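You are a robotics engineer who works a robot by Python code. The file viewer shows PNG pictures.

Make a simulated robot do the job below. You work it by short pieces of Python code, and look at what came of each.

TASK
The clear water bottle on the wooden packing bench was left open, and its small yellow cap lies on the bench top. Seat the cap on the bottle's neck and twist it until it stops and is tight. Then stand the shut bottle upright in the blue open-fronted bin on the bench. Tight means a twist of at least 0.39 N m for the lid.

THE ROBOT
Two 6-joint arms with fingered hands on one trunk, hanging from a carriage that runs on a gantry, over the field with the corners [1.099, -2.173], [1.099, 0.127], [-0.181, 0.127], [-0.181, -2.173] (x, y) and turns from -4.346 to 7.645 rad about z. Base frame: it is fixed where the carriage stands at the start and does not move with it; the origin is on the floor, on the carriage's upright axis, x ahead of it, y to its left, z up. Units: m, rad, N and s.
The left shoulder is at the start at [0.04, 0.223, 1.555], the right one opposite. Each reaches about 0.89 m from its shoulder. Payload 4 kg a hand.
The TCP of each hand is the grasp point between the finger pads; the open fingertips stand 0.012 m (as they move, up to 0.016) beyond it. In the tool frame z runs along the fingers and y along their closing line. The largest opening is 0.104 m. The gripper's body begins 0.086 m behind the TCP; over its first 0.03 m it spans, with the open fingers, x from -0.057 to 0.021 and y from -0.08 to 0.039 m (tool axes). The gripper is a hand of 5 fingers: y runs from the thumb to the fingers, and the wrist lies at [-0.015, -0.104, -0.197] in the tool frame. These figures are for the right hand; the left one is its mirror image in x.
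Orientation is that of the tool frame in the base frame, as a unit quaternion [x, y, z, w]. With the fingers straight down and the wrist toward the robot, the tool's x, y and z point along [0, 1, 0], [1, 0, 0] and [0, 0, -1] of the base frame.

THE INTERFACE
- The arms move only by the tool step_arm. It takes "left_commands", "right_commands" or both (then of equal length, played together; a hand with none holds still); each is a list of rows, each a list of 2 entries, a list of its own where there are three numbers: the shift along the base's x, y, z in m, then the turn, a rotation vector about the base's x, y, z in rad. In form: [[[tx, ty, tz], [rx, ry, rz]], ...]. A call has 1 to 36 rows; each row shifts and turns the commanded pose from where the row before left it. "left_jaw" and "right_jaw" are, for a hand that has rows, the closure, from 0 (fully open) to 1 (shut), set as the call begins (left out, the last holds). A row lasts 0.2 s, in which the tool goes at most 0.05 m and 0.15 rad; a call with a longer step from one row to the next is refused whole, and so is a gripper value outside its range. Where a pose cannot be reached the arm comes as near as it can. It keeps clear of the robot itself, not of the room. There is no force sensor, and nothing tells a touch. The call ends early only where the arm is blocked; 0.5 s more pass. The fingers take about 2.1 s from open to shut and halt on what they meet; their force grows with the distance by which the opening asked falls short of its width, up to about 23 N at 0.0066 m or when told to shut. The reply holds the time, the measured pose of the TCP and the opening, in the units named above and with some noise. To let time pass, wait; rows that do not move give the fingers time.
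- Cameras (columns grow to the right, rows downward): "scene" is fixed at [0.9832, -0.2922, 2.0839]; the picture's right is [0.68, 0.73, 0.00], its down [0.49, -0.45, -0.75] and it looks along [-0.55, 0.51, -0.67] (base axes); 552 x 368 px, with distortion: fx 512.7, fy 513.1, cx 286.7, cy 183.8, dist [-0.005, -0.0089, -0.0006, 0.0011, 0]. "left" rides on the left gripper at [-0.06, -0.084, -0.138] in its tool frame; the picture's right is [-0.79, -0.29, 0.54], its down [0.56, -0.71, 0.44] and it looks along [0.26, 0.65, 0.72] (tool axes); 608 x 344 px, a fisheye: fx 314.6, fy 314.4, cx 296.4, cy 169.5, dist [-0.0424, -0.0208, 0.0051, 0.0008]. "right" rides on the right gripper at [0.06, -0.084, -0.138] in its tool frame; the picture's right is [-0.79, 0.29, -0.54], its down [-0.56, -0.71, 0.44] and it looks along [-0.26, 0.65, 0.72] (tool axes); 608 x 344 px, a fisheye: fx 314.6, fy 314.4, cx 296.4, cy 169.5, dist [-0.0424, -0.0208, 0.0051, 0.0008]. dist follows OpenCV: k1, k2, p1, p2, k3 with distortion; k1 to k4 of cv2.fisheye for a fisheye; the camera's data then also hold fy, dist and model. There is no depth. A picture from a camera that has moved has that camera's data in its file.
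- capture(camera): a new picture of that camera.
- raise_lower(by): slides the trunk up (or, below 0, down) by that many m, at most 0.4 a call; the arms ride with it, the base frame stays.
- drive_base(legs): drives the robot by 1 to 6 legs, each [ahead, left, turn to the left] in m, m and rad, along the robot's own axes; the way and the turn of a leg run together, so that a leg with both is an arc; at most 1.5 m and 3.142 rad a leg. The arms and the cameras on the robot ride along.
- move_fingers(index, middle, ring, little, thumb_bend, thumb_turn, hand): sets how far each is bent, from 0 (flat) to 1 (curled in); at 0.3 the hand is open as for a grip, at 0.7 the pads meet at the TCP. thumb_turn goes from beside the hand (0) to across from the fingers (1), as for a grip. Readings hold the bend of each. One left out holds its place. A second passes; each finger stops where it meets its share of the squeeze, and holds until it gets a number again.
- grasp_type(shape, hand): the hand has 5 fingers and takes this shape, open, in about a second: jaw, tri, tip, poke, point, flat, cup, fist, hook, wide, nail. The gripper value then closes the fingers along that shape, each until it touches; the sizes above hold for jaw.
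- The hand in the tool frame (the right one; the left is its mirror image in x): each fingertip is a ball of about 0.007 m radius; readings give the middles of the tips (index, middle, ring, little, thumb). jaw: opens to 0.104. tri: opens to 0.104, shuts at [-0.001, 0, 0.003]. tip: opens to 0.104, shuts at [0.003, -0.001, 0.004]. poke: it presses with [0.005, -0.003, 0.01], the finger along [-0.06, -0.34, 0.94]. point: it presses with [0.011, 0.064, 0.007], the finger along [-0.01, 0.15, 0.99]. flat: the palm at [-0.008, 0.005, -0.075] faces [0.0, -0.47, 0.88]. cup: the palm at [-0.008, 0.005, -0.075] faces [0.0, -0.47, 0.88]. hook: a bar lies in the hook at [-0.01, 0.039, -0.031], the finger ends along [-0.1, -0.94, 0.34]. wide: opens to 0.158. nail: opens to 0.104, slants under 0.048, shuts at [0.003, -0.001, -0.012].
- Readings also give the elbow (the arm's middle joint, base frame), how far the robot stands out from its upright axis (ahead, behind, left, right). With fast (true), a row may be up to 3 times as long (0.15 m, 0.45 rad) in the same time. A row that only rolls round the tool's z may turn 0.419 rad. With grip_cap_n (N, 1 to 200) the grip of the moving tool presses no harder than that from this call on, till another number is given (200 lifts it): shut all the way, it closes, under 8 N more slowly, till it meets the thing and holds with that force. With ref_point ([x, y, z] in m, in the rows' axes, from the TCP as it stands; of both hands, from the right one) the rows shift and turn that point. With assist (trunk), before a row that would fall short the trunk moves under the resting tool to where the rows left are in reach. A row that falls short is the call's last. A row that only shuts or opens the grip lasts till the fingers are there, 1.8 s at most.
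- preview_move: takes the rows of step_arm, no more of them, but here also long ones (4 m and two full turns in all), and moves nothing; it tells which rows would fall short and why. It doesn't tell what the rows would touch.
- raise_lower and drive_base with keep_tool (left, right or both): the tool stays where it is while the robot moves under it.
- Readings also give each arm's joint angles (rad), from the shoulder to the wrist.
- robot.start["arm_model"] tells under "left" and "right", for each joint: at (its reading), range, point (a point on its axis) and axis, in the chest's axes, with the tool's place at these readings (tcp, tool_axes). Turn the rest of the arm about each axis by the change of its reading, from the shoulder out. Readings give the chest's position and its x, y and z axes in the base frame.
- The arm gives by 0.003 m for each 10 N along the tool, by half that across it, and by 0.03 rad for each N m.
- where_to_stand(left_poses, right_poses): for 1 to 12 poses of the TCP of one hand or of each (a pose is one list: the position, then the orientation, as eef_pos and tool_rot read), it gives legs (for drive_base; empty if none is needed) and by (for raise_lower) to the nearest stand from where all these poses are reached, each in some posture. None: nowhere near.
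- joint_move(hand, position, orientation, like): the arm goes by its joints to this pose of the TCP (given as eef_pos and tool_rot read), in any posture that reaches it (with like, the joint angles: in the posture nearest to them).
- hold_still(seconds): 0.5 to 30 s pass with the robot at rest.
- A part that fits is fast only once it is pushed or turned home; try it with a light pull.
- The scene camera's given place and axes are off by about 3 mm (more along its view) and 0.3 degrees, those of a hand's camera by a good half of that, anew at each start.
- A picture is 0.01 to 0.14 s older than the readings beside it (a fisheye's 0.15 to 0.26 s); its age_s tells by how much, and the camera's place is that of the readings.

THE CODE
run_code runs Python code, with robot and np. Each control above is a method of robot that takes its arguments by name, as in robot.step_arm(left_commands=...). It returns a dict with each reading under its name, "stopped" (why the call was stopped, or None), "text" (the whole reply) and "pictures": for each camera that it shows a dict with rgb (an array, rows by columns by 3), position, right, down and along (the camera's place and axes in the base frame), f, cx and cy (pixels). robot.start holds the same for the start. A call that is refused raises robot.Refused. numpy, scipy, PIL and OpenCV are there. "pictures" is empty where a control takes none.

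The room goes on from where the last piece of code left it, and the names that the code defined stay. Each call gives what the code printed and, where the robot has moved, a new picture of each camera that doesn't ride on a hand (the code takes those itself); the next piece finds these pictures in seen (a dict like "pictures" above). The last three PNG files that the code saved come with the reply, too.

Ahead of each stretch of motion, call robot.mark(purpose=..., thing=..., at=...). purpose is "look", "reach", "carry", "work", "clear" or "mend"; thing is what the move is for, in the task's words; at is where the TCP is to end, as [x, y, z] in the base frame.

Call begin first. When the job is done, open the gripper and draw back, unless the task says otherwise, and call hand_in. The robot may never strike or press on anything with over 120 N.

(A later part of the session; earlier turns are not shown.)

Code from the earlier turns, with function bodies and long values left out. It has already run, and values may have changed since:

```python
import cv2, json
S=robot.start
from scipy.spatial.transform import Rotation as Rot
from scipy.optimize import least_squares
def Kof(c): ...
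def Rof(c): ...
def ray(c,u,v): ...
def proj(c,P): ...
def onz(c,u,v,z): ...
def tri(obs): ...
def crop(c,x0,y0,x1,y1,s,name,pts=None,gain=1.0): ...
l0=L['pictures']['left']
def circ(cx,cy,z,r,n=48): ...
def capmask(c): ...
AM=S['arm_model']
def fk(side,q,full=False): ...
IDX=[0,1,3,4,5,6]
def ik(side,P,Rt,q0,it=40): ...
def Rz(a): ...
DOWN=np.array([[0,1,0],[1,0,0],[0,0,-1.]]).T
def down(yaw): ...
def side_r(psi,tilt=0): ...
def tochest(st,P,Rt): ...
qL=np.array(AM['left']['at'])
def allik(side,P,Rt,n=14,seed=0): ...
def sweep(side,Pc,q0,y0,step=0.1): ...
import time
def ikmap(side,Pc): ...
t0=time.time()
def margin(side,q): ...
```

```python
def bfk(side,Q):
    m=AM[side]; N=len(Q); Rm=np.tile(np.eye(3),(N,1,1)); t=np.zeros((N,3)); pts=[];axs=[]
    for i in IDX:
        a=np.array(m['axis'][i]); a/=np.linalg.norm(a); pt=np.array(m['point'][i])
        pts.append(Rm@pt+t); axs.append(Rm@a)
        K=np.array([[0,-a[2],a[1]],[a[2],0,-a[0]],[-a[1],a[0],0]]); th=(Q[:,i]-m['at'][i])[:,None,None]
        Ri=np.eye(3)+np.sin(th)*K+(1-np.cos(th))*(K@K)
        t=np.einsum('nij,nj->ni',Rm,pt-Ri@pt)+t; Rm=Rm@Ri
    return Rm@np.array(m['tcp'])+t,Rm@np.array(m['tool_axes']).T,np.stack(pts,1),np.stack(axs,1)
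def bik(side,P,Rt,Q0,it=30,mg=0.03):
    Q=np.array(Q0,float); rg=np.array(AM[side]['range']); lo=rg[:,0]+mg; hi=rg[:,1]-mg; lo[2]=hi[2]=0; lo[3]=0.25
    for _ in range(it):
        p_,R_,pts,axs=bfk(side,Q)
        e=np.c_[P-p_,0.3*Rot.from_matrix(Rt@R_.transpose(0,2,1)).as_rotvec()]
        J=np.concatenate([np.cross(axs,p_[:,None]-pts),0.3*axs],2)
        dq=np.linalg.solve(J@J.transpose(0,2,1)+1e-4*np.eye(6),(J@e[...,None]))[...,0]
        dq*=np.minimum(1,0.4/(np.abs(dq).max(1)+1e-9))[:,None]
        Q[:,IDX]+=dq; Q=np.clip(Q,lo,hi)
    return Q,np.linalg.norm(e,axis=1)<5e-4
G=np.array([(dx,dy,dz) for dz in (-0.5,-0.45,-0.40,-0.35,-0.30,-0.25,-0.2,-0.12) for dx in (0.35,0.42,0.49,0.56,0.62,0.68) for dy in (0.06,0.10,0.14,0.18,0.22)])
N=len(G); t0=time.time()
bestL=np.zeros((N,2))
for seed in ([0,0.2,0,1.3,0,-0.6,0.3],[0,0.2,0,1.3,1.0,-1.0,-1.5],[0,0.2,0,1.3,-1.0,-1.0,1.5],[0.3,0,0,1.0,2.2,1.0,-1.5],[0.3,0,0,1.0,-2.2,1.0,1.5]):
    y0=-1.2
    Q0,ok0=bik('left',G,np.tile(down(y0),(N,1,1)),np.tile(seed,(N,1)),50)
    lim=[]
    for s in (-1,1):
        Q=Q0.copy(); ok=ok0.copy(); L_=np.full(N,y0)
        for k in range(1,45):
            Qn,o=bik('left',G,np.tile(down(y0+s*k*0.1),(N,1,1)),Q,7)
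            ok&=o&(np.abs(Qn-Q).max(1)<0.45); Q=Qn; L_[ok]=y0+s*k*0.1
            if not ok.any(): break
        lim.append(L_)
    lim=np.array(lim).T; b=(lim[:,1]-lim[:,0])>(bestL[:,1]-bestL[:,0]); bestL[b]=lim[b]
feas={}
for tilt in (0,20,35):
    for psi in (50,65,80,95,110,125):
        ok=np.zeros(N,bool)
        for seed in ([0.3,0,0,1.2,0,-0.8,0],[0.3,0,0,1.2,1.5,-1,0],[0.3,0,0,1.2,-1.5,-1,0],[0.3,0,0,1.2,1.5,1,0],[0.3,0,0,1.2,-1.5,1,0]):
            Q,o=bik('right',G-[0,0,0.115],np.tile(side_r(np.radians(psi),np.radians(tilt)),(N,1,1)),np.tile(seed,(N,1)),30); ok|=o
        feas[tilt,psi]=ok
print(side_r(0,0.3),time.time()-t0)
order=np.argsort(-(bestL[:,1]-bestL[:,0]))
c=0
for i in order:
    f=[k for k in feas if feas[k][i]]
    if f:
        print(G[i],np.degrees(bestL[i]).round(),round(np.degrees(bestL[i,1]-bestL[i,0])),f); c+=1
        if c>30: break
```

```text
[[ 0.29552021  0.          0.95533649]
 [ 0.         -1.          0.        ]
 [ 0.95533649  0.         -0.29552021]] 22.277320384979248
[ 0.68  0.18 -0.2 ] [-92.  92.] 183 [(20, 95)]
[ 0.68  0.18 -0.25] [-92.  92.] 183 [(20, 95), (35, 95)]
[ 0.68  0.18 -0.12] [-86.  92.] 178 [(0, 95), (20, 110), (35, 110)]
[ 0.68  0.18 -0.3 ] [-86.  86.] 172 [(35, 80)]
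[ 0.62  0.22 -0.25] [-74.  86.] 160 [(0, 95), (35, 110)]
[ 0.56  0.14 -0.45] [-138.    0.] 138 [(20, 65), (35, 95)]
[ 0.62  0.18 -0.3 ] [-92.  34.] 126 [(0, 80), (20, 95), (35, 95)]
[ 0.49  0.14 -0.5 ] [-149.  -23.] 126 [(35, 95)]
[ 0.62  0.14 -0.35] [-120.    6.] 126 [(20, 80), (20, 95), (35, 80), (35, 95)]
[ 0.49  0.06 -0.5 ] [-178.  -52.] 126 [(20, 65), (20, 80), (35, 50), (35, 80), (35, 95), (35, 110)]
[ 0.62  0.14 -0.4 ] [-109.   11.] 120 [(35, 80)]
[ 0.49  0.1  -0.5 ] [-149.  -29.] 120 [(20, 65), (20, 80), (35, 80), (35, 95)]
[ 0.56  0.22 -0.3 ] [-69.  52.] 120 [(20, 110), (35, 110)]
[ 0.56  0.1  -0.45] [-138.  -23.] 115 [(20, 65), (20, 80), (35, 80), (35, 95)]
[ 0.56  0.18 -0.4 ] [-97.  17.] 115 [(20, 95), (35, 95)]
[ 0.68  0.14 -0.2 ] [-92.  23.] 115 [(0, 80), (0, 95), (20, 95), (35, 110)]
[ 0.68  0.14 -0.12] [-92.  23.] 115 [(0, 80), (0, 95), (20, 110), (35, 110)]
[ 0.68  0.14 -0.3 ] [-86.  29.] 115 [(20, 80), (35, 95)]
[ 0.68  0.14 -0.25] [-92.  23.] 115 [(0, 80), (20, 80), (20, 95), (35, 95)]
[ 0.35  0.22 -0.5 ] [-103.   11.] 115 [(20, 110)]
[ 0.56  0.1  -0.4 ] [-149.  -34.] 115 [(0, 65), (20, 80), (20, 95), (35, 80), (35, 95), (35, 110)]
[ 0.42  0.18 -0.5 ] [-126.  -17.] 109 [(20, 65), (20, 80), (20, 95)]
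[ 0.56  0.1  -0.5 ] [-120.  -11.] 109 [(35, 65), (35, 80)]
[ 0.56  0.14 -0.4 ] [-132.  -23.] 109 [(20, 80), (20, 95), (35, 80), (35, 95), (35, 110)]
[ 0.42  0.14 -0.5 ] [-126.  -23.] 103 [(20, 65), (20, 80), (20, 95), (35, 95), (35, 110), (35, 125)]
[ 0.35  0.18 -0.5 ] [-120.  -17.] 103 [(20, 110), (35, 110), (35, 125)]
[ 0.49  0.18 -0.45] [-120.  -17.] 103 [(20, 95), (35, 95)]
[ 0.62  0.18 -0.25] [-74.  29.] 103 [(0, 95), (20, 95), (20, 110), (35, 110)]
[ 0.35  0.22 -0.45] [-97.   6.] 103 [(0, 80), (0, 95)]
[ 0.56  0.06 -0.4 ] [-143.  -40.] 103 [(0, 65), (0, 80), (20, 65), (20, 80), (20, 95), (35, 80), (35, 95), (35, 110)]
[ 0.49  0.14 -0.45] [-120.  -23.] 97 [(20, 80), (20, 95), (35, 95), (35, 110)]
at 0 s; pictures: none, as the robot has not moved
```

```python
def bik(side,P,Rt,Q0,it=30,mg=0.04,elb=0.45):
    Q=np.array(Q0,float); rg=np.array(AM[side]['range']); lo=rg[:,0]+mg; hi=rg[:,1]-mg; lo[2]=hi[2]=0; lo[3]=elb
    for _ in range(it):
        p_,R_,pts,axs=bfk(side,Q)
        e=np.c_[P-p_,0.3*Rot.from_matrix(Rt@R_.transpose(0,2,1)).as_rotvec()]
        J=np.concatenate([np.cross(axs,p_[:,None]-pts),0.3*axs],2)
        dq=np.linalg.solve(J@J.transpose(0,2,1)+1e-4*np.eye(6),(J@e[...,None]))[...,0]
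        dq*=np.minimum(1,0.4/(np.abs(dq).max(1)+1e-9))[:,None]
        Q[:,IDX]+=dq; Q=np.clip(Q,lo,hi)
    return Q,np.linalg.norm(e,axis=1)<5e-4
G=np.array([(dx,dy,dz) for dz in (-0.42,-0.38,-0.34,-0.30,-0.26,-0.22,-0.18,-0.14) for dx in (0.54,0.57,0.60,0.62,0.64,0.66,0.68) for dy in (0.12,0.14,0.16,0.18,0.20,0.22,0.24)])
N=len(G); t0=time.time()
bestL=np.zeros((N,2)); seedL=np.zeros(N,int)
seedsL=([0,0.2,0,1.3,0,-0.6,0.3],[0,0.2,0,1.3,1.0,-1.0,-1.5],[0.3,0,0,1.0,2.2,1.0,-1.5],[0.3,0,0,1.0,-2.2,1.0,1.5])
for si,seed in enumerate(seedsL):
    y0=-1.0
    Q0,ok0=bik('left',G,np.tile(down(y0),(N,1,1)),np.tile(seed,(N,1)),50)
    lim=[]
    for s in (-1,1):
        Q=Q0.copy(); ok=ok0.copy(); L_=np.full(N,y0)
        for k in range(1,45):
            Qn,o=bik('left',G,np.tile(down(y0+s*k*0.1),(N,1,1)),Q,7)
            ok&=o&(np.abs(Qn-Q).max(1)<0.45); Q=Qn; L_[ok]=y0+s*k*0.1
            if not ok.any(): break
        lim.append(L_)
    lim=np.array(lim).T; b=(lim[:,1]-lim[:,0])>(bestL[:,1]-bestL[:,0]); bestL[b]=lim[b]; seedL[b]=si
feas={}
for tilt in (0,15,30):
    for psi in (70,80,90,100,110,120):
        ok=np.zeros(N,bool)
        for seed in ([0.3,0,0,1.2,0,-0.8,0],[0.3,0,0,1.2,1.5,-1,0],[0.3,0,0,1.2,-1.5,-1,0],[0.3,0,0,1.2,1.5,1,0],[0.3,0,0,1.2,-1.5,1,0]):
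            Q,o=bik('right',G-[0,0,0.115],np.tile(side_r(np.radians(psi),np.radians(tilt)),(N,1,1)),np.tile(seed,(N,1)),30); ok|=o
        feas[tilt,psi]=ok
print(time.time()-t0)
order=np.argsort(-(bestL[:,1]-bestL[:,0]))
c=0
for i in order:
    f=[k for k in feas if feas[k][i]]
    if f:
        print(G[i],np.degrees(bestL[i]).round(),round(np.degrees(bestL[i,1]-bestL[i,0])),seedL[i],f); c+=1
        if c>30: break
```

```text
21.086540460586548
[ 0.66  0.2  -0.26] [-97.  97.] 195 0 [(30, 90)]
[ 0.66  0.18 -0.26] [-97.  97.] 195 0 [(0, 80), (30, 90)]
[ 0.66  0.18 -0.22] [-92.  97.] 189 0 [(0, 90), (15, 90), (15, 100), (30, 100)]
[ 0.62  0.2  -0.3 ] [-86.  97.] 183 0 [(0, 80)]
[ 0.66  0.2  -0.22] [-86.  92.] 178 0 [(0, 90)]
[ 0.68  0.18 -0.18] [-92.  86.] 178 0 [(15, 90), (15, 100)]
[ 0.68  0.18 -0.14] [-86.  86.] 172 0 [(0, 90), (0, 100)]
[ 0.68  0.2  -0.14] [-86.  86.] 172 0 [(0, 100)]
[ 0.68  0.18 -0.26] [-86.  86.] 172 0 [(0, 70)]
[ 0.68  0.16 -0.26] [-86.  86.] 172 0 [(0, 70), (15, 90)]
[ 0.68  0.16 -0.3 ] [-86.  80.] 166 0 [(15, 80)]
[ 0.62  0.2  -0.26] [-74.  86.] 160 0 [(30, 100)]
[ 0.66  0.18 -0.18] [-74.  86.] 160 0 [(0, 100), (15, 100)]
[ 0.66  0.2  -0.18] [-69.  86.] 155 0 [(0, 100)]
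[ 0.6   0.18 -0.38] [-126.   29.] 155 0 [(15, 80)]
[ 0.64  0.18 -0.3 ] [-109.   46.] 155 0 [(0, 70), (30, 90)]
[ 0.62  0.18 -0.34] [-115.   34.] 149 0 [(15, 90)]
[ 0.62  0.2  -0.22] [-63.  80.] 143 0 [(0, 100), (15, 100), (30, 110)]
[ 0.68  0.16 -0.14] [-92.  46.] 138 0 [(0, 90), (0, 100), (15, 100), (30, 110)]
[ 0.6   0.16 -0.38] [-126.   11.] 138 0 [(15, 80), (30, 100)]
[ 0.66  0.16 -0.3 ] [-97.  34.] 132 0 [(15, 90), (30, 80)]
[ 0.66  0.2  -0.14] [-57.  74.] 132 0 [(15, 100)]
[ 0.66  0.18 -0.14] [-57.  74.] 132 0 [(0, 100), (15, 110)]
[ 0.68  0.16 -0.22] [-92.  40.] 132 0 [(0, 90), (15, 80)]
[ 0.64  0.2  -0.18] [-57.  74.] 132 0 [(15, 100), (30, 110)]
[ 0.68  0.16 -0.18] [-92.  40.] 132 0 [(0, 90), (15, 90), (15, 100), (30, 110)]
[ 0.62  0.16 -0.38] [-109.   23.] 132 0 [(15, 70)]
[ 0.62  0.16 -0.34] [-115.   17.] 132 0 [(15, 90), (30, 80), (30, 90)]
[ 0.64  0.16 -0.34] [-103.   23.] 126 0 [(15, 80)]
[ 0.57  0.16 -0.42] [-115.   11.] 126 0 [(15, 70)]
[ 0.57  0.22 -0.3 ] [-74.  52.] 126 0 [(30, 110)]
at 0 s; pictures: none, as the robot has not moved
```

```python
np.set_printoptions(precision=3,suppress=True,linewidth=170)
rng=np.random.default_rng(1)
def ballik(side,P,Rt,n=60,mg=0.0,elb=0.05):
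    rg=np.array(AM[side]['range']); Q0=rng.uniform(rg[:,0],rg[:,1],(n,7)); Q0[:,0]=rng.uniform(-0.5,1.5,n);Q0[:,1]=rng.uniform(-.3,1,n);Q0[:,3]=rng.uniform(0.5,2,n)
    Q,ok=bik(side,np.tile(P,(n,1)),np.tile(Rt,(n,1,1)),Q0,50,mg,elb); out=[]
    for q in Q[ok]:
        if not any(np.abs(q-o).max()<0.08 for o in out): out.append(q)
    return out
Pc=np.array([0.655,0.18,-0.235])
q,ok=ik('left',Pc,down(0),qL,80); a,b,res=sweep('left',Pc,q,0,np.radians(10))
for k in sorted(res): print(k*10,res[k],'elbow',fk('left',res[k],True)[2][3])
for tilt in (0,15,30):
    for psi in (70,80,90,100,110):
        print(tilt,psi,[q for q in ballik('right',Pc-[0,0,0.115],side_r(np.radians(psi),np.radians(tilt)))])
```

```text
-100 [ 1.237  0.015  0.     0.704  0.704 -1.975 -1.484] elbow [ 0.375  0.228 -0.084]
-90 [ 1.132  0.025  0.     0.923  0.72  -1.961 -1.277] elbow [ 0.364  0.231 -0.119]
-80 [ 1.053  0.027  0.     1.082  0.701 -1.924 -1.096] elbow [ 0.354  0.232 -0.144]
-70 [ 0.988  0.02   0.     1.209  0.652 -1.881 -0.931] elbow [ 0.344  0.23  -0.164]
-60 [ 0.933  0.005  0.     1.312  0.575 -1.838 -0.778] elbow [ 0.334  0.225 -0.181]
-50 [ 0.887 -0.02   0.     1.394  0.474 -1.798 -0.636] elbow [ 0.326  0.216 -0.194]
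-40 [ 0.85  -0.053  0.     1.454  0.353 -1.762 -0.502] elbow [ 0.318  0.205 -0.204]
-30 [ 0.821 -0.094  0.     1.495  0.217 -1.728 -0.374] elbow [ 0.311  0.191 -0.211]
-20 [ 0.799 -0.14   0.     1.516  0.071 -1.695 -0.249] elbow [ 0.305  0.175 -0.216]
-10 [ 0.785 -0.186  0.     1.518 -0.08  -1.664 -0.12 ] elbow [ 0.3    0.159 -0.218]
0 [ 0.777 -0.231  0.     1.503 -0.23  -1.636  0.015] elbow [ 0.296  0.144 -0.217]
10 [ 0.777 -0.271  0.     1.47  -0.374 -1.615  0.162] elbow [ 0.294  0.131 -0.215]
20 [ 0.784 -0.305  0.     1.423 -0.508 -1.605  0.321] elbow [ 0.293  0.12  -0.211]
30 [ 0.798 -0.33   0.     1.361 -0.627 -1.612  0.49 ] elbow [ 0.294  0.111 -0.206]
40 [ 0.822 -0.347  0.     1.287 -0.727 -1.636  0.667] elbow [ 0.298  0.106 -0.198]
50 [ 0.855 -0.356  0.     1.201 -0.805 -1.677  0.848] elbow [ 0.303  0.103 -0.189]
60 [ 0.897 -0.358  0.     1.101 -0.856 -1.733  1.034] elbow [ 0.311  0.102 -0.177]
70 [ 0.95  -0.355  0.     0.989 -0.879 -1.798  1.223] elbow [ 0.32   0.103 -0.163]
80 [ 1.013 -0.348  0.     0.862 -0.87  -1.866  1.418] elbow [ 0.33   0.106 -0.146]
90 [ 1.089 -0.337  0.     0.715 -0.829 -1.928  1.623] elbow [ 0.342  0.109 -0.124]
100 [ 1.184 -0.324  0.     0.535 -0.75  -1.974  1.844] elbow [ 0.354  0.114 -0.095]
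110 [ 1.341 -0.308  0.     0.236 -0.613 -1.957  2.106] elbow [ 0.366  0.119 -0.045]
0 70 []
0 80 []
0 90 [array([ 0.706, -0.331,  0.   ,  0.678,  1.511, -0.681, -0.247]), array([ 1.   , -0.28 ,  0.   ,  0.085,  1.969, -0.749, -0.715])]
0 100 []
0 110 []
15 70 []
15 80 [array([ 0.538, -0.397,  0.   ,  0.689, -1.779,  0.412,  2.732])]
15 90 [array([ 0.668, -0.343,  0.   ,  0.501, -1.689,  0.583,  2.645])]
15 100 [array([ 0.8  , -0.351,  0.   ,  0.672,  1.103, -0.814, -0.051])]
15 110 []
30 70 []
30 80 [array([ 0.543, -0.378,  0.   ,  0.908, -2.584,  0.544, -2.899])]
30 90 []
30 100 [array([ 0.798, -0.299,  0.   ,  0.464, -2.094,  0.717,  2.849])]
30 110 [array([ 1.059, -0.357,  0.   ,  0.329,  0.985, -0.863, -0.179])]
at 0 s; pictures: none, as the robot has not moved
```

```python
G=np.array([(dx,dy,dz) for dz in (-0.32,-0.28,-0.24,-0.20) for dx in (0.60,0.615,0.63,0.645,0.66,0.675) for dy in (0.16,0.175,0.19,0.205)])
N=len(G)
Q0,ok0=bik('left',G,np.tile(down(-0.5),(N,1,1)),np.tile([0.8,-0.1,0,1.5,0.2,-1.7,-0.3],(N,1)),50,0.03,0.4)
lim=[]
for s in (-1,1):
    Q=Q0.copy(); ok=ok0.copy(); L_=np.full(N,-0.5)
    for k in range(1,60):
        Qn,o=bik('left',G,np.tile(down(-0.5+s*k*0.05),(N,1,1)),Q,7,0.03,0.4)
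        ok&=o; Q=Qn; L_[ok]=-0.5+s*k*0.05
    lim.append(L_)
lim=np.degrees(np.array(lim).T)
psis=np.arange(80,121,5); out={}
for tilt in (0,10):
    for psi in psis:
        Q,o=bik('right',G-[0,0,0.11],np.tile(side_r(np.radians(psi),np.radians(tilt)),(N,1,1)),np.tile([0.6,-0.3,0,1.0,1.3,-0.9,-0.1],(N,1)),50,0.02,0.35); out[tilt,psi]=o
print(psis)
for i in range(N):
    if lim[i,1]-lim[i,0]>125:
        print(G[i],lim[i].round(),' '.join(''.join('#' if out[t,p_][i] else '.' for p_ in psis) for t in (0,10)))
```

```text
[ 80  85  90  95 100 105 110 115 120]
[ 0.6   0.19 -0.32] [-89.  37.] ##....... ...#.....
[ 0.6    0.205 -0.32 ] [-86. 100.] #........ ...#.....
[ 0.615  0.19  -0.32 ] [-95. 103.] ......... ..#......
[ 0.615  0.205 -0.32 ] [-95. 106.] ......... ..#......
[ 0.63  0.16 -0.32] [-115.   23.] ......... ###......
[ 0.63   0.175 -0.32 ] [-115.   40.] ......... .##......
[ 0.63  0.19 -0.32] [-115.  115.] ......... .#.......
[ 0.63   0.205 -0.32 ] [-115.  115.] ......... .#.......
[ 0.645  0.16  -0.32 ] [-106.   32.] ......... ##.......
[ 0.645  0.175 -0.32 ] [-106.  103.] ......... #........
[ 0.645  0.19  -0.32 ] [-106.  106.] ......... #........
[ 0.645  0.205 -0.32 ] [-103.  106.] ......... .........
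[ 0.66  0.16 -0.32] [-97.  92.] ......... #........
[ 0.66   0.175 -0.32 ] [-97.  95.] ......... .........
[ 0.66  0.19 -0.32] [-95.  97.] ......... .........
[ 0.66   0.205 -0.32 ] [-95.  97.] ......... .........
[ 0.675  0.16  -0.32 ] [-89.  83.] ......... .........
[ 0.675  0.175 -0.32 ] [-89.  86.] ......... .........
[ 0.675  0.19  -0.32 ] [-86.  89.] ......... .........
[ 0.675  0.205 -0.32 ] [-86.  89.] ......... .........
[ 0.6    0.205 -0.28 ] [-77.  92.] ...#..... .....#...
[ 0.615  0.205 -0.28 ] [-80.  95.] ..#...... ....#....
[ 0.63  0.19 -0.28] [-89.  97.] .##...... ...#.....
[ 0.63   0.205 -0.28 ] [-89. 100.] .#....... ...#.....
[ 0.645  0.16  -0.28 ] [-109.   26.] ##....... .###.....
[ 0.645  0.175 -0.28 ] [-109.   54.] ##....... ..##.....
[ 0.645  0.19  -0.28 ] [-109.  109.] #........ ..#......
[ 0.645  0.205 -0.28 ] [-109.  112.] ......... .........
[ 0.66  0.16 -0.28] [-100.   37.] #........ .##......
[ 0.66   0.175 -0.28 ] [-100.   97.] ......... .##......
[ 0.66  0.19 -0.28] [-100.  100.] ......... .........
[ 0.66   0.205 -0.28 ] [-97. 103.] ......... .........
[ 0.675  0.16  -0.28 ] [-92.  89.] ......... ##.......
[ 0.675  0.175 -0.28 ] [-92.  89.] ......... ##.......
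[ 0.675  0.19  -0.28 ] [-92.  92.] ......... .........
[ 0.675  0.205 -0.28 ] [-89.  95.] ......... .........
[ 0.6    0.205 -0.24 ] [-63.  83.] ....##... ......#..
[ 0.615  0.205 -0.24 ] [-69.  86.] ....#.... .....#...
[ 0.63  0.19 -0.24] [-77.  89.] ...##.... ....##...
[ 0.63   0.205 -0.24 ] [-74.  89.] ...#..... .....#...
[ 0.645  0.175 -0.24 ] [-86.  43.] ..##..... ...##....
[ 0.645  0.19  -0.24 ] [-86.  95.] ..##..... ....#....
[ 0.645  0.205 -0.24 ] [-83.  95.] ..#...... ....#....
[ 0.66  0.16 -0.24] [-103.   32.] ###...... ..###....
[ 0.66   0.175 -0.24 ] [-103.  100.] .##...... ...#.....
[ 0.66  0.19 -0.24] [-103.  103.] .##...... ...#.....
[ 0.66   0.205 -0.24 ] [-100.  103.] .#....... ...#.....
[ 0.675  0.16  -0.24 ] [-95.  89.] ##....... ..##.....
[ 0.675  0.175 -0.24 ] [-95.  92.] ##....... ..#......
[ 0.675  0.19  -0.24 ] [-92.  95.] #........ ..#......
[ 0.675  0.205 -0.24 ] [-92.  95.] #........ ..#......
[ 0.615  0.205 -0.2  ] [-54.  77.] .....##.. .......#.
[ 0.63  0.19 -0.2 ] [-63.  80.] ....##... .....##..
[ 0.63   0.205 -0.2  ] [-63.  80.] ....##... ......#..
[ 0.645  0.19  -0.2  ] [-72.  86.] ...##.... .....#...
[ 0.645  0.205 -0.2  ] [-72.  86.] ....#.... .....#...
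[ 0.66   0.175 -0.2  ] [-86.  92.] ..###.... ....##...
[ 0.66  0.19 -0.2 ] [-83.  92.] ...#..... ....#....
[ 0.66   0.205 -0.2  ] [-83.  92.] ...#..... .........
[ 0.675  0.16  -0.2  ] [-95.  52.] .###..... ...##....
[ 0.675  0.175 -0.2  ] [-95.  92.] ..##..... ...##....
[ 0.675  0.19  -0.2  ] [-95.  95.] ..#...... ...##....
[ 0.675  0.205 -0.2  ] [-92.  97.] ..#...... .........
at 0 s; pictures: none, as the robot has not moved
```

```python
def pose(r,side): return np.array(r[side+'_eef_pos']),Rot.from_quat(r[side+'_tool_rot']).as_matrix()
def row(P0,R0,P1,R1): return [list(map(float,np.array(P1)-P0)),list(map(float,Rot.from_matrix(R1@R0.T).as_rotvec()))]
P0,R0=pose(S,'left')
Pw=np.array([0.655,0.18,1.32])
rows=[row(P0,R0,Pw,down(0)),[[0,0,0],[0,0,np.radians(80)]]]+[[[0,0,0],[0,0,np.radians(10)]]]+[[[0,0,0],[0,0,-np.radians(30)]]]*6
r=robot.preview_move(left_commands=rows); print(r['text'])
def pq(P,Rt): return list(map(float,P))+list(map(float,Rot.from_matrix(Rt).as_quat()))
B=np.array([0.511,0.364])
h=np.radians(18)
r=robot.where_to_stand(left_poses=[pq([*B,1.11],down(h+np.radians(a))) for a in (-90,-45,0,45,65,90)],right_poses=[pq([*B,1.0],side_r(h+np.radians(92)))]); print(r['text'])
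```

```text
every row is in reach
left fingertips at the last pose, as now bent (base frame): [[0.643, 0.122, 1.318], [0.664, 0.121, 1.317], [0.685, 0.121, 1.321], [0.709, 0.125, 1.339], [0.654, 0.239, 1.319]]
legs: None
by: None
at 0 s; pictures: scene
```

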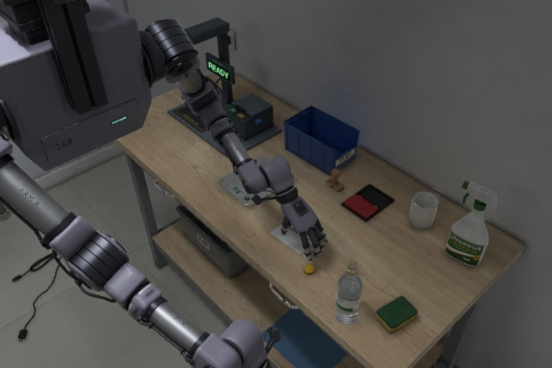

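```python
P0,R0=pose(S,'right')
for (dx,dy,dz,psi,tilt) in ((0.655,0.18,-0.345,92,0),(0.655,0.18,-0.345,88,0),(0.655,0.18,-0.345,96,0),(0.655,0.18,-0.345,100,0),(0.645,0.19,-0.345,92,0),(0.665,0.17,-0.345,92,0),(0.645,0.17,-0.345,92,0),(0.665,0.19,-0.345,92,0),(0.64,0.06,-0.345,100,0)):
    Pw=np.array([dx,dy,1.555+dz]); Rt=side_r(np.radians(psi),np.radians(tilt))
    r=robot.preview_move(right_commands=[row(P0,R0,Pw,Rt)]); print((dx,dy,dz,psi,tilt),r['text'].split('right fingertips')[0], ballik('right',np.array([dx,dy,dz]),Rt))
```

```text
(0.655, 0.18, -0.345, 92, 0) right hand would fall short: row 1 (row 1: joint 4 at its end (1 is at the shoulder); short by 0.253 m and 1.449 rad; another posture of the arm reaches the last pose; with assist the robot looks for a place from which the rows are in reach)
 [array([ 0.736, -0.323,  0.   ,  0.644,  1.516, -0.715, -0.244])]
(0.655, 0.18, -0.345, 88, 0) right hand would fall short: row 1 (row 1: joint 4 at its end (1 is at the shoulder); short by 0.253 m and 1.449 rad; the last pose is in reach with the trunk moved by -0.4 m; with assist the robot looks for a place from which the rows are in reach)
 [array([ 0.647, -0.356,  0.   ,  0.79 ,  1.419, -0.648, -0.163]), array([ 0.774, -0.379,  0.   ,  0.179, -1.052,  0.7  ,  2.176])]
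(0.655, 0.18, -0.345, 96, 0) right hand would fall short: row 1 (row 1: joint 4 at its end (1 is at the shoulder); short by 0.253 m and 1.449 rad; the last pose is in reach with the trunk moved by -0.05 m; with assist the robot looks for a place from which the rows are in reach)
 []
(0.655, 0.18, -0.345, 100, 0) right hand would fall short: row 1 (row 1: joint 4 at its end (1 is at the shoulder); short by 0.253 m and 1.449 rad; the last pose is in reach with the trunk moved by -0.15 m; with assist the robot looks for a place from which the rows are in reach)
 []
(0.645, 0.19, -0.345, 92, 0) right hand would fall short: row 1 (row 1: joint 4 at its end (1 is at the shoulder); short by 0.257 m and 1.449 rad; another posture of the arm reaches the last pose; with assist the robot looks for a place from which the rows are in reach)
 [array([ 0.68 , -0.353,  0.   ,  0.732,  1.442, -0.707, -0.19 ])]
(0.665, 0.17, -0.345, 92, 0) right hand would fall short: row 1 (row 1: joint 4 at its end (1 is at the shoulder); short by 0.25 m and 1.449 rad; another posture of the arm reaches the last pose; with assist the robot looks for a place from which the rows are in reach)
 [array([ 0.826, -0.289,  0.   ,  0.486,  1.64 , -0.73 , -0.354])]
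(0.645, 0.17, -0.345, 92, 0) right hand would fall short: row 1 (row 1: joint 4 at its end (1 is at the shoulder); short by 0.247 m and 1.449 rad; another posture of the arm reaches the last pose; with assist the robot looks for a place from which the rows are in reach)
 [array([ 0.636, -0.332,  0.   ,  0.822,  1.395, -0.739, -0.122]), array([ 0.743, -0.343,  0.   ,  0.239, -1.187,  0.764,  2.304])]
(0.665, 0.19, -0.345, 92, 0) right hand would fall short: row 1 (row 1: joint 4 at its end (1 is at the shoulder); short by 0.26 m and 1.449 rad; the last pose is in reach with the trunk moved by -0.35 m; with assist the robot looks for a place from which the rows are in reach)
 []
(0.64, 0.06, -0.345, 100, 0) right hand would fall short: row 1 (row 1: joint 4 at its end (1 is at the shoulder); short by 0.217 m and 1.466 rad; another posture of the arm reaches the last pose; with assist the robot looks for a place from which the rows are in reach)
 [array([ 0.636, -0.124,  0.   ,  0.895,  1.492, -1.023, -0.041]), array([ 0.719, -0.134,  0.   ,  0.342, -1.358,  1.04 ,  2.549])]
at 0 s; pictures: scene
```

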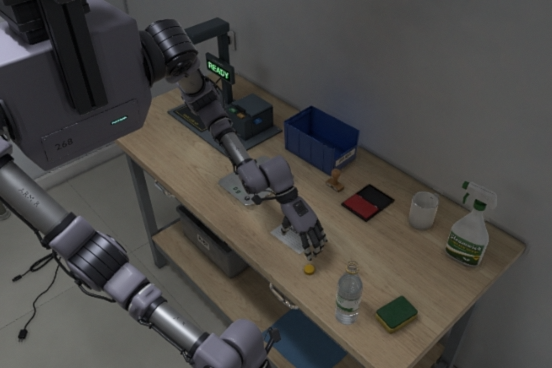

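```python
def show(r,sides=('left','right')):
    print('t',r['t'],'stopped',r['stopped'],'base',r['robot x, y, heading'],'chest',r['chest position'])
    for s in sides:
        P,Rt=pose(r,s); print(s,P,'z',Rt[:,2],'yaw(y) %.2f'%np.degrees(np.arctan2(Rt[1,1],Rt[0,1])),'w',r[s+'_gripper_width'],'q',r[s+'_joint angles'],'bend',r[s+'_bend'],'\n  tips',r[s+'_fingertips'])
def rows_from(poses):
    return [row(*poses[i],*poses[i+1]) for i in range(len(poses)-1)]
def line(P0,R0,P1,R1,n,ease=True):
    rv=Rot.from_matrix(R1@R0.T).as_rotvec(); out=[]
    for k in range(n+1):
        s=k/n
        if ease: s=0.5*s+0.5*(3*s*s-2*s**3)
        out.append((np.array(P0)+s*(np.array(P1)-P0),Rot.from_rotvec(rv*s).as_matrix()@R0))
    return out
def cap_(side): return robot.capture(camera=side)['pictures'][side]
CAP=np.array([0.3333,0.3983])
robot.mark(purpose='reach',thing='yellow cap',at=[0.333,0.398,0.915])
r=robot.grasp_type(shape='tri',hand='left'); show(r,['left'])
P0,R0=pose(r,'left')
cmdL=(np.array([0.3325,0.3978,0.942]),down(0))
r=robot.step_arm(left_commands=rows_from(line(P0,R0,*cmdL,5)),left_jaw=0.52); show(r,['left'])
l1=cap_('left'); r1_=r
crop(l1,0,0,608,344,2,'a.png')
```

```text
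t 0.9 stopped None base [-0.0018, -0.0015, -0.005] chest [-0.0001, 0.0007, 1.5547]
left [0.282 0.395 0.981] z [ 0.  0. -1.] yaw(y) 0.00 w 0.1041 q [-0.644, 0.494, 0.0, 1.92, 0.23, -0.609, 0.288] bend [0.3, 0.3, 0.92, 0.92, 0.3, 0.98] 
  tips [[-0.0109, 0.0586, 0.0024], [0.0101, 0.0582, 0.004], [0.0264, -0.0071, -0.0499], [0.0423, -0.0103, -0.0546], [0.0003, -0.0595, 0.0017]]
t 2.4 stopped None base [-0.0018, -0.0015, -0.005] chest [-0.0002, 0.0008, 1.5547]
left [0.332 0.397 0.943] z [ 0.  0. -1.] yaw(y) 0.00 w 0.0505 q [-0.428, 0.396, 0.0, 1.712, 0.318, -0.632, 0.093] bend [0.51, 0.51, 0.95, 0.97, 0.5, 1.0] 
  tips [[-0.0082, 0.0326, 0.0039], [0.0103, 0.0319, 0.0037], [0.0254, -0.0066, -0.0549], [0.0419, -0.0098, -0.0623], [0.0001, -0.0328, 0.0021]]
at 2 s; pictures: scene, a.png
```

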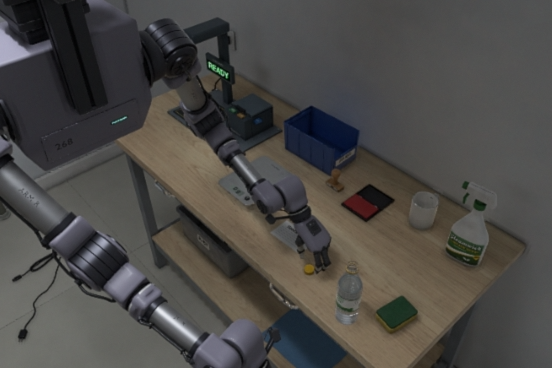

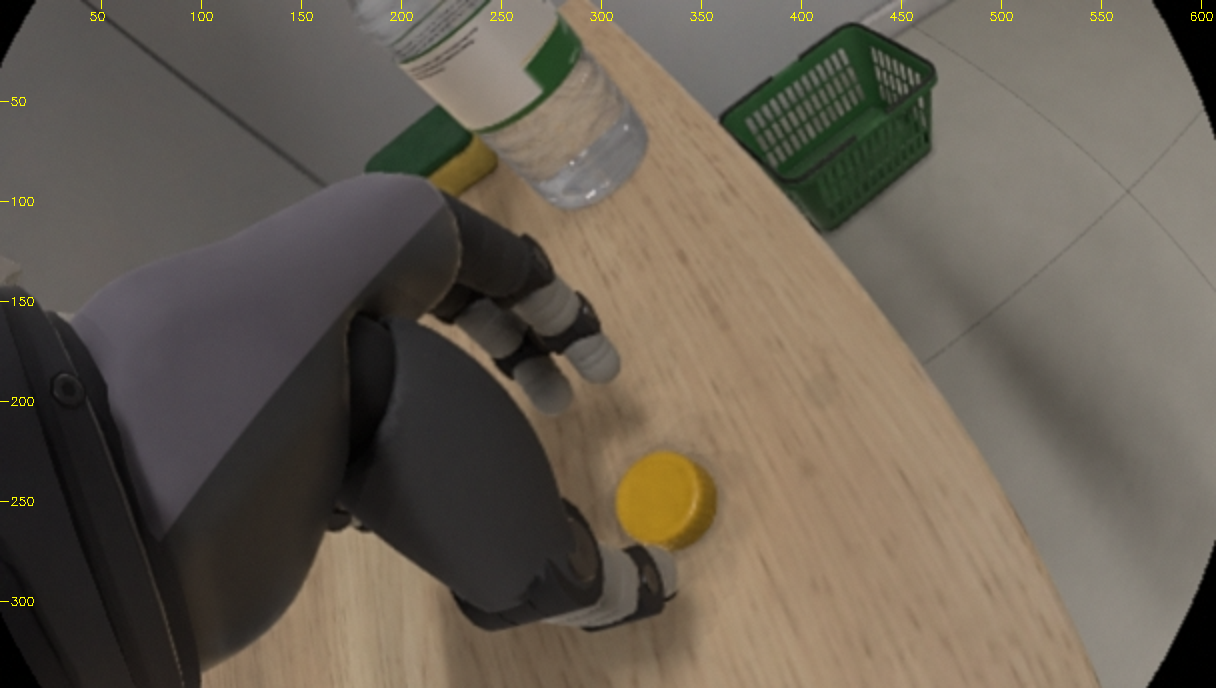

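```python
from scipy.ndimage import map_coordinates, gaussian_filter
def samp(c,P,ch=None,sig=0):
    uv=proj(c,P); im=c['rgb'].astype(float).mean(2) if ch is None else ch
    return map_coordinates(im,[uv[:,1],uv[:,0]],order=1,cval=np.nan)
def hp(c):
    g=c['rgb'].astype(float).mean(2); return gaussian_filter(g,0.7)-gaussian_filter(g,4)
h0,h1=hp(l0),hp(l1)
for (xa,xb,ya,yb) in ((0.27,0.33,0.32,0.37),(0.33,0.42,0.32,0.37),(0.24,0.30,0.32,0.38)):
    X,Y=np.meshgrid(np.arange(xa,xb,0.0007),np.arange(ya,yb,0.0007)); sc=[]
    zs=np.arange(0.89,0.91,0.0005)
    for z in zs:
        P=np.c_[X.ravel(),Y.ravel(),np.full(X.size,z)]; a=samp(l0,P,h0); b=samp(l1,P,h1); m=~np.isnan(a+b); sc.append(np.corrcoef(a[m],b[m])[0,1])
    print(zs[np.argmax(sc)],max(sc))
def yellow(c):
    f=c['rgb'].astype(float); return 1-f[...,2]/(f[...,0]+1)
def contour_pts(c,box,lev=0.55):
    from scipy.ndimage import zoom
    x0,y0,x1,y1=box; y=yellow(c)[y0:y1,x0:x1]; s=8
    yy=cv2.resize(y,None,fx=s,fy=s,interpolation=cv2.INTER_LINEAR)
    cs,_=cv2.findContours((yy>lev).astype(np.uint8),cv2.RETR_EXTERNAL,cv2.CHAIN_APPROX_NONE); cc=max(cs,key=len)[::6,0,:]
    return (cc+0.5)/s-0.5+[x0,y0]
from scipy.spatial import ConvexHull
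def sil_dist(c,pts,P3):
    hu=ConvexHull(proj(c,P3)).equations; return (pts@hu[:,:2].T+hu[:,2]).max(1)
def capmodel(cx,cy,zb,r,h): return np.vstack([circ(cx,cy,zb,r,72),circ(cx,cy,zb+h-0.0012,r,72),circ(cx,cy,zb+h,r-0.0012,72)])
c0=contour_pts(l0,(300,180,360,240)); c1=contour_pts(l1,(295,215,370,285))
def f(x): return np.r_[sil_dist(l0,c0,capmodel(*x)),sil_dist(l1,c1,capmodel(*x))]
s=least_squares(f,[0.333,0.398,0.899,0.015,0.013],loss='soft_l1',f_scale=0.3,x_scale=0.001,diff_step=None); print(np.round(s.x,4),np.abs(s.fun).mean())
P,Rt=pose(r1_,'left'); tips=np.array(r1_['left_fingertips'])@Rt.T+P
def ball(c,X,rad=0.007):
    d=X-c['position']; d/=np.linalg.norm(d); a=np.cross(d,[0,0,1]); a/=np.linalg.norm(a); b=np.cross(d,a); t=np.linspace(0,6.28,40)[:,None]
    return proj(c,X+rad*(np.cos(t)*a+np.sin(t)*b))
crop(l1,240,140,380,320,6,'a.png',np.vstack([ball(l1,tips[i]) for i in (0,1,4)]+[proj(l1,capmodel(*s.x))]))
```

```text
0.8939999999999996 0.8433778235545806
0.89 0.8561691979714406
0.8964999999999993 0.8082241726766339
[0.335 0.4   0.895 0.016 0.014] 0.45613226394333
at 2 s; pictures: a.png
```

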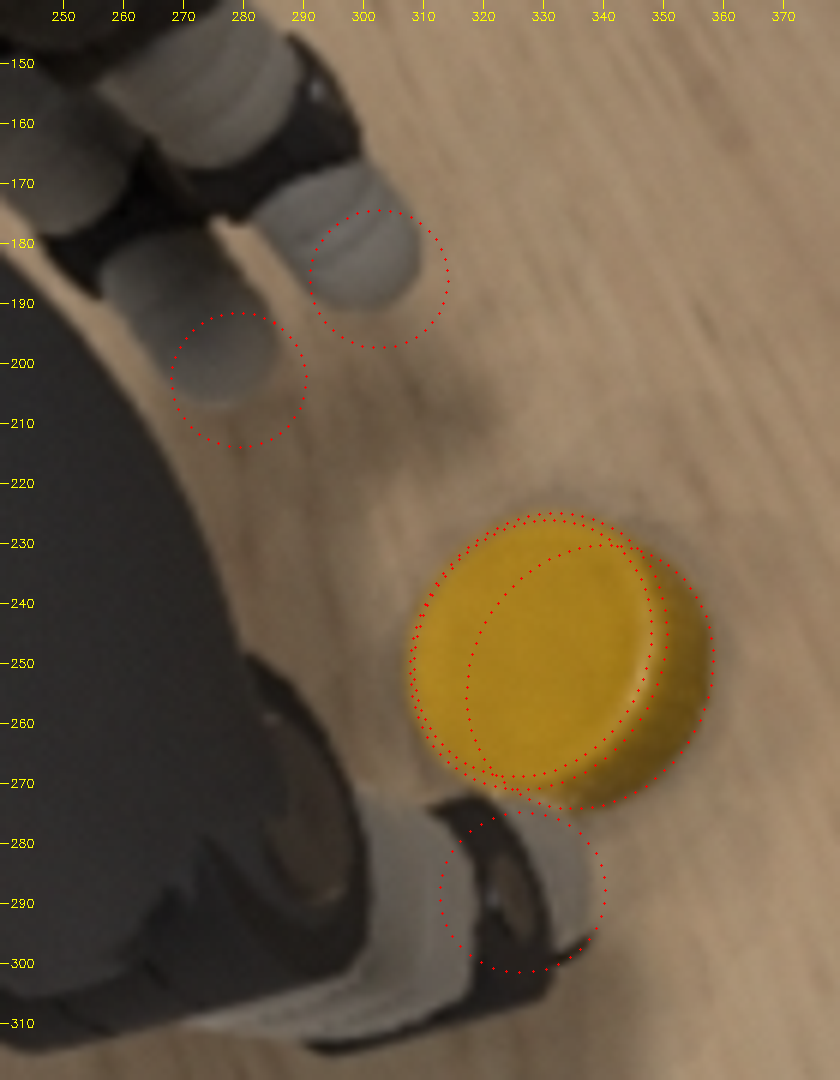

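```python
r=robot.capture(camera='left'); l2=r['pictures']['left']; r2_=r
print(r['text']); print(l2['age_s'],l2['position'],l1['position'],l1['age_s'])
P,Rt=pose(r,'left'); tips=np.array(r['left_fingertips'])@Rt.T+P
crop(l2,240,140,380,320,6,'a.png',np.vstack([ball(l2,tips[i]) for i in (0,1,4)]+[proj(l2,capmodel(*s.x))]))
P,Rt=pose(S,'left'); tips=np.array(S['left_fingertips'])@Rt.T+P
crop(l0,230,110,380,344,5,'b.png',np.vstack([ball(l0,tips[i]) for i in (0,1,4)]))
```

```text
taken
0.203 [0.249 0.337 1.082] [0.249 0.337 1.082] 0.203
Traceback (most recent call last):
  File "code16", line 4, in <module>
    P,Rt=pose(r,'left'); tips=np.array(r['left_fingertips'])@Rt.T+P
         ~~~~^^^^^^^^^^
  File "code12", line 2, in pose
    def pose(r,side): return np.array(r[side+'_eef_pos']),Rot.from_quat(r[side+'_tool_rot']).as_matrix()
                                      ~^^^^^^^^^^^^^^^^^
KeyError: 'left_eef_pos'
at 2 s; pictures: none, as the robot has not moved
```

```python
print(np.abs(l2['rgb'].astype(float)-l1['rgb']).mean(), list(l2['position']),list(l1['position']))
P,Rt=pose(r1_,'left'); tips=np.array(r1_['left_fingertips'])@Rt.T+P
crop(l2,240,140,380,320,6,'a.png',np.vstack([ball(l2,tips[i]) for i in (0,1,4)]+[proj(l2,capmodel(*s.x))]))
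P,Rt=pose(S,'left'); tips=np.array(S['left_fingertips'])@Rt.T+P
crop(l0,230,110,380,344,5,'b.png',np.vstack([ball(l0,tips[i]) for i in (0,1,4)]))
```

```text
0.9950482583639331 [np.float64(0.2492), np.float64(0.3371), np.float64(1.0824)] [np.float64(0.2492), np.float64(0.3371), np.float64(1.0824)]
at 2 s; pictures: a.png, b.png
```

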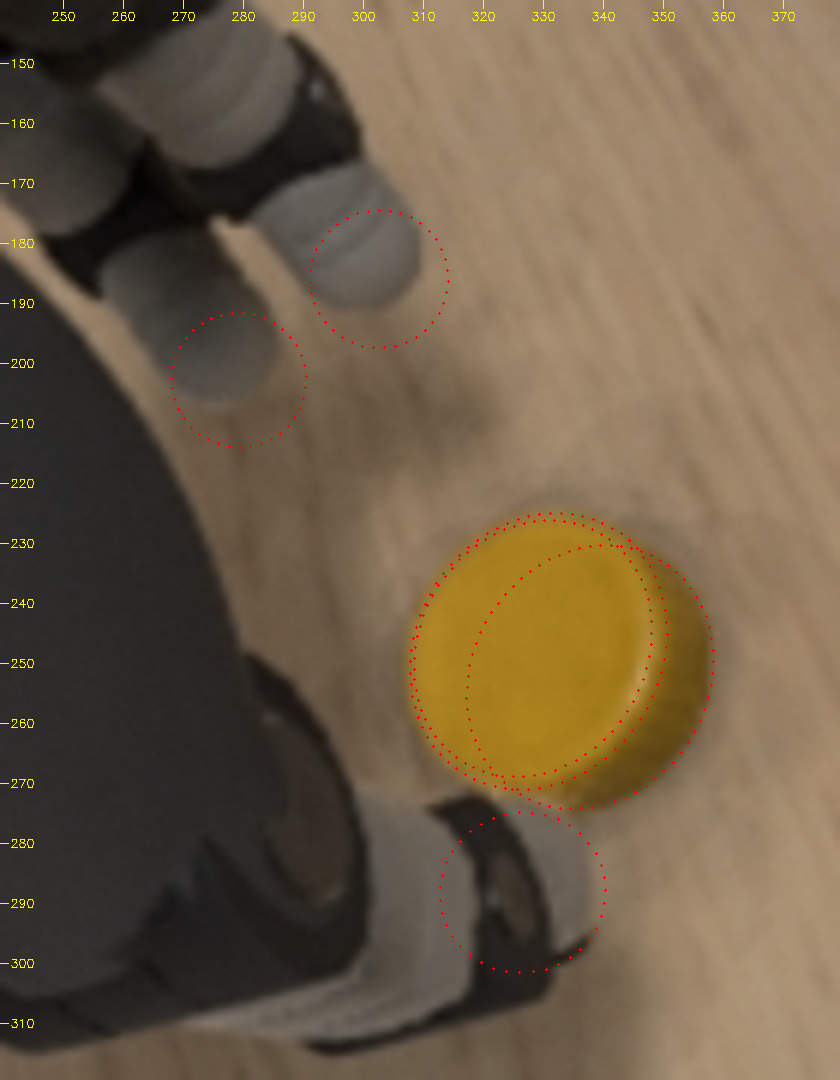

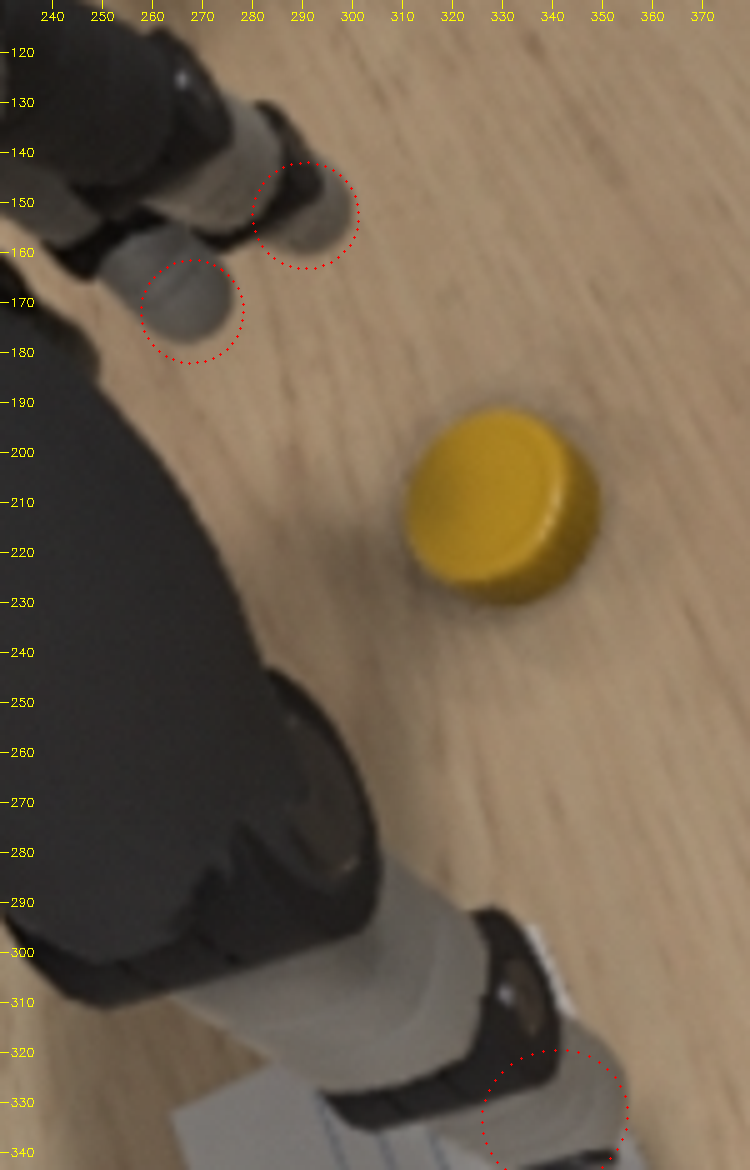

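```python
tgt=(np.array([0.3328,0.3995,0.9068]),down(0))
r=robot.step_arm(left_commands=rows_from(line(*cmdL,*tgt,5))); cmdL=tgt; show(r,['left']); print(r['left_eef_pos'],r['left_tool_rot'])
l3=cap_('left'); r3_=r
P,Rt=pose(r,'left'); tips=np.array(r['left_fingertips'])@Rt.T+P
crop(l3,240,140,380,320,6,'a.png',np.vstack([ball(l3,tips[i]) for i in (0,1,4)]+[proj(l3,capmodel(*s.x))]))
```

```text
t 3.9 stopped None base [-0.0018, -0.0015, -0.005] chest [0.0, 0.0009, 1.5549]
left [0.335 0.4   0.91 ] z [ 0.003 -0.003 -1.   ] yaw(y) -0.16 w 0.0494 q [-0.375, 0.356, 0.0, 1.587, 0.351, -0.56, 0.007] bend [0.52, 0.52, 0.95, 0.96, 0.5, 1.0] 
  tips [[-0.0085, 0.0306, 0.0036], [0.0095, 0.0307, 0.0022], [0.0248, -0.0084, -0.0548], [0.0419, -0.0098, -0.0623], [-0.0003, -0.0329, 0.0021]]
[0.3354, 0.3996, 0.9103] [0.708, 0.706, 0.0, 0.002]
at 4 s; pictures: scene, a.png
```

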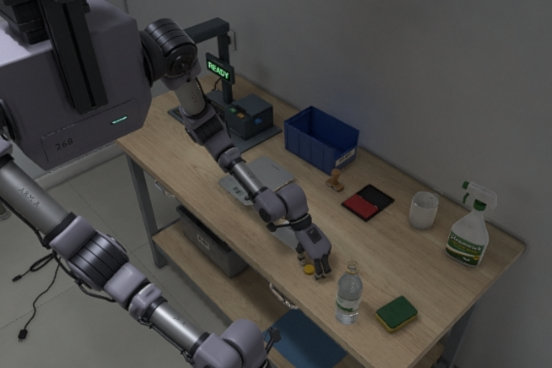

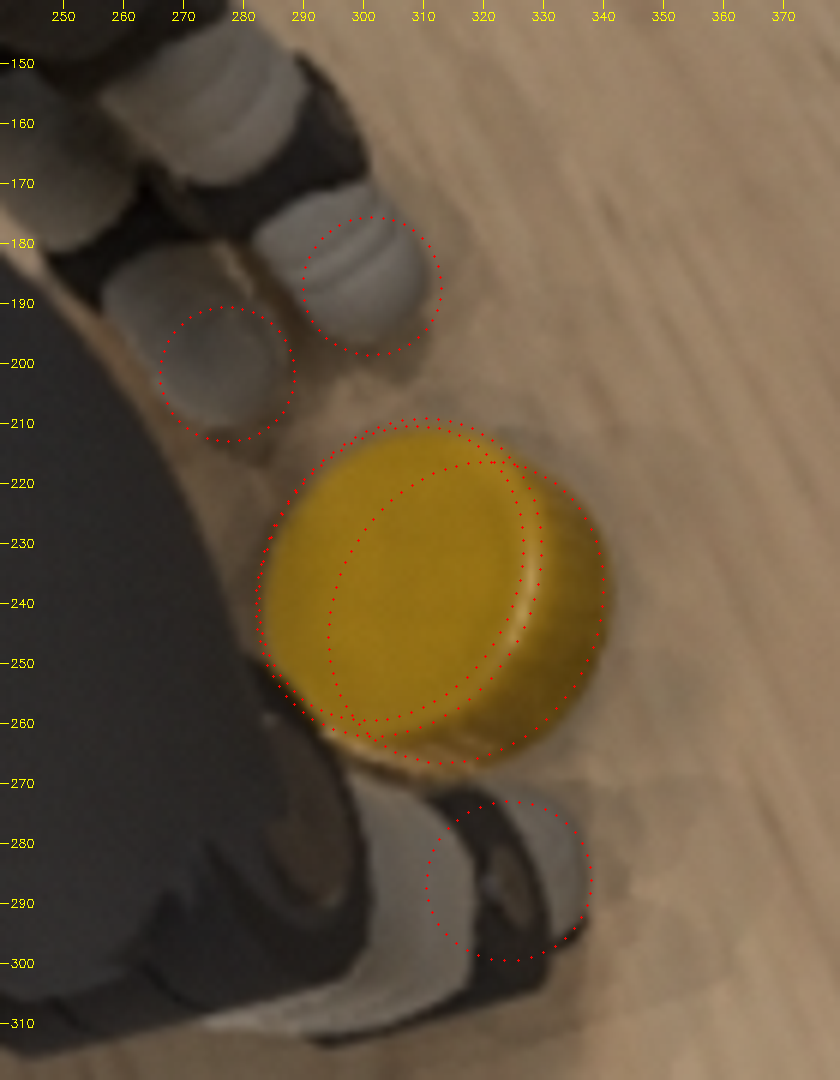

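```python
ZB=0.900
tgt=(np.array([0.3315,0.3988,0.9113]),down(0))
Z=[[0,0,0],[0,0,0]]
r=robot.step_arm(left_commands=[row(*cmdL,*tgt)]+[Z]*4,left_jaw=1.0); cmdL=tgt; show(r,['left']); print(r['left_eef_pos'],r['left_tool_rot'])
l4=cap_('left'); r4_=r
P,Rt=pose(r,'left'); tips=np.array(r['left_fingertips'])@Rt.T+P
crop(l4,240,140,380,320,6,'a.png',np.vstack([ball(l4,tips[i]) for i in (0,1,4)]+[proj(l4,capmodel(0.3318,0.3984,0.900,0.0152,0.0135))]))
```

```text
t 5.4 stopped None base [-0.0018, -0.0015, -0.005] chest [-0.0001, 0.0007, 1.5547]
left [0.332 0.398 0.912] z [ 0.  0. -1.] yaw(y) 0.00 w 0.0279 q [-0.386, 0.358, 0.0, 1.597, 0.342, -0.564, 0.017] bend [0.61, 0.64, 0.95, 0.96, 0.57, 1.0] 
  tips [[-0.0064, 0.02, 0.004], [0.0096, 0.0148, 0.0045], [0.0248, -0.0084, -0.0548], [0.0419, -0.0098, -0.0623], [0.0001, -0.0249, 0.0032]]
[0.3315, 0.3976, 0.9118] [0.707, 0.707, 0.0, 0.0]
at 5 s; pictures: scene, a.png
```

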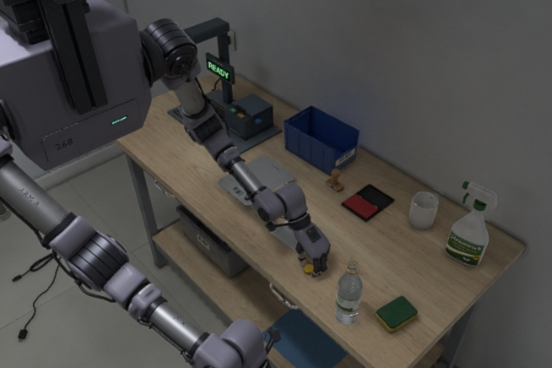

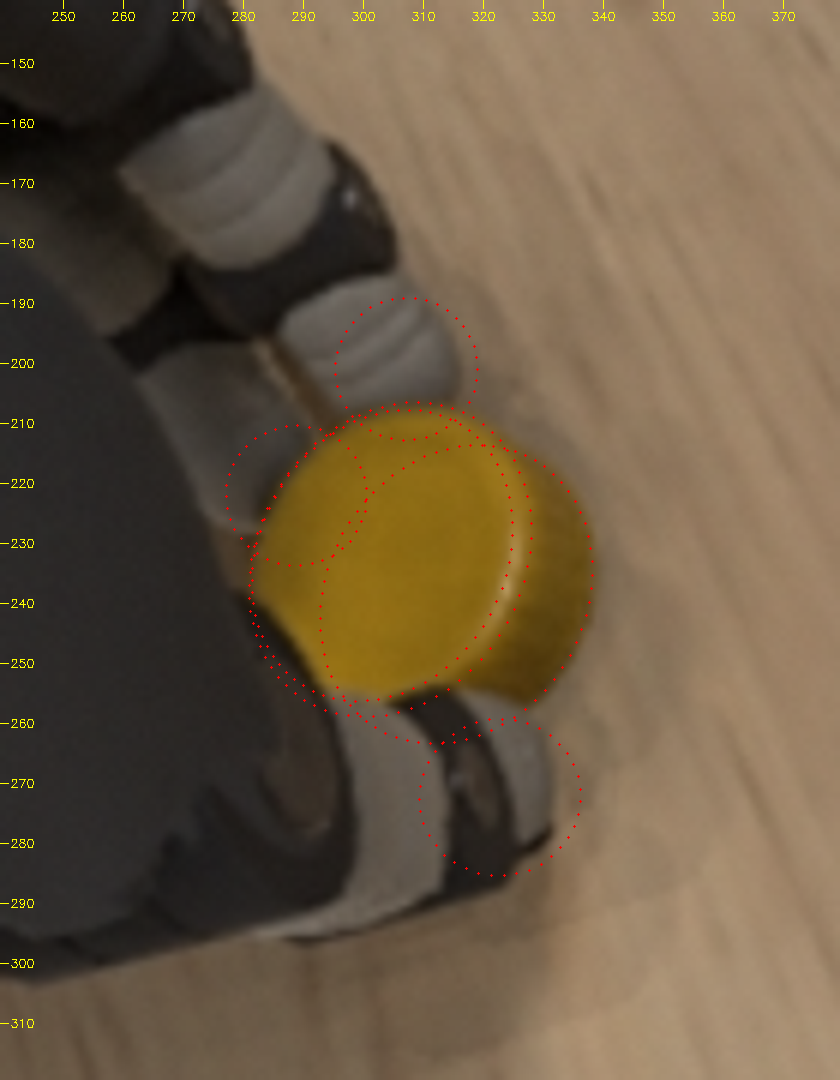

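```python
from scipy.interpolate import PchipInterpolator
def spline(keys,n):
    # keys: list of (s,[x,y,z,yaw])
    f=PchipInterpolator([k[0] for k in keys],np.array([k[1] for k in keys]))
    out=[]
    for k in range(n+1):
        u=k/n; u=0.5*u+0.5*(3*u*u-2*u**3); v=f(u); out.append((v[:3],down(v[3])))
    return out
robot.mark(purpose='carry',thing='yellow cap',at=[0.47,0.372,1.158])
path=spline([(0,[*cmdL[0],0]),(0.15,[0.333,0.398,0.955,0.05]),(0.62,[0.365,0.39,1.125,0.55]),(0.8,[0.41,0.383,1.153,0.75]),(1,[0.47,0.372,1.158,0.95])],12)
rows=rows_from(path); print(max(np.linalg.norm(x[0]) for x in rows),max(np.linalg.norm(x[1]) for x in rows))
pv=robot.preview_move(left_commands=rows)['text']; print(pv)
if pv.startswith('every row'):
    r=robot.step_arm(left_commands=rows); cmdL=path[-1]; show(r,['left'])
    l5=cap_('left'); r5_=r
    crop(l5,0,0,608,344,2,'a.png')
```

```text
0.04199823544244736 0.1297716557951101
every row is in reach
left fingertips at the last pose, as now bent (base frame): [[0.487, 0.384, 1.154], [0.47, 0.39, 1.154], [0.444, 0.38, 1.213], [0.429, 0.388, 1.22], [0.455, 0.351, 1.155]]
t 8.3 stopped None base [-0.0018, -0.0015, -0.005] chest [-0.0002, 0.0007, 1.5547]
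left [0.469 0.371 1.159] z [ 0.  0. -1.] yaw(y) 54.36 w 0.0211 q [0.145, 0.063, 0.0, 1.883, -0.454, -1.618, 0.834] bend [0.62, 0.64, 1.0, 1.0, 0.59, 1.0] 
  tips [[-0.0073, 0.0181, 0.0049], [0.0098, 0.0157, 0.004], [0.0272, -0.0046, -0.0667], [0.0432, -0.0074, -0.0706], [0.0002, -0.0197, 0.003]]
at 8 s; pictures: scene, a.png
```

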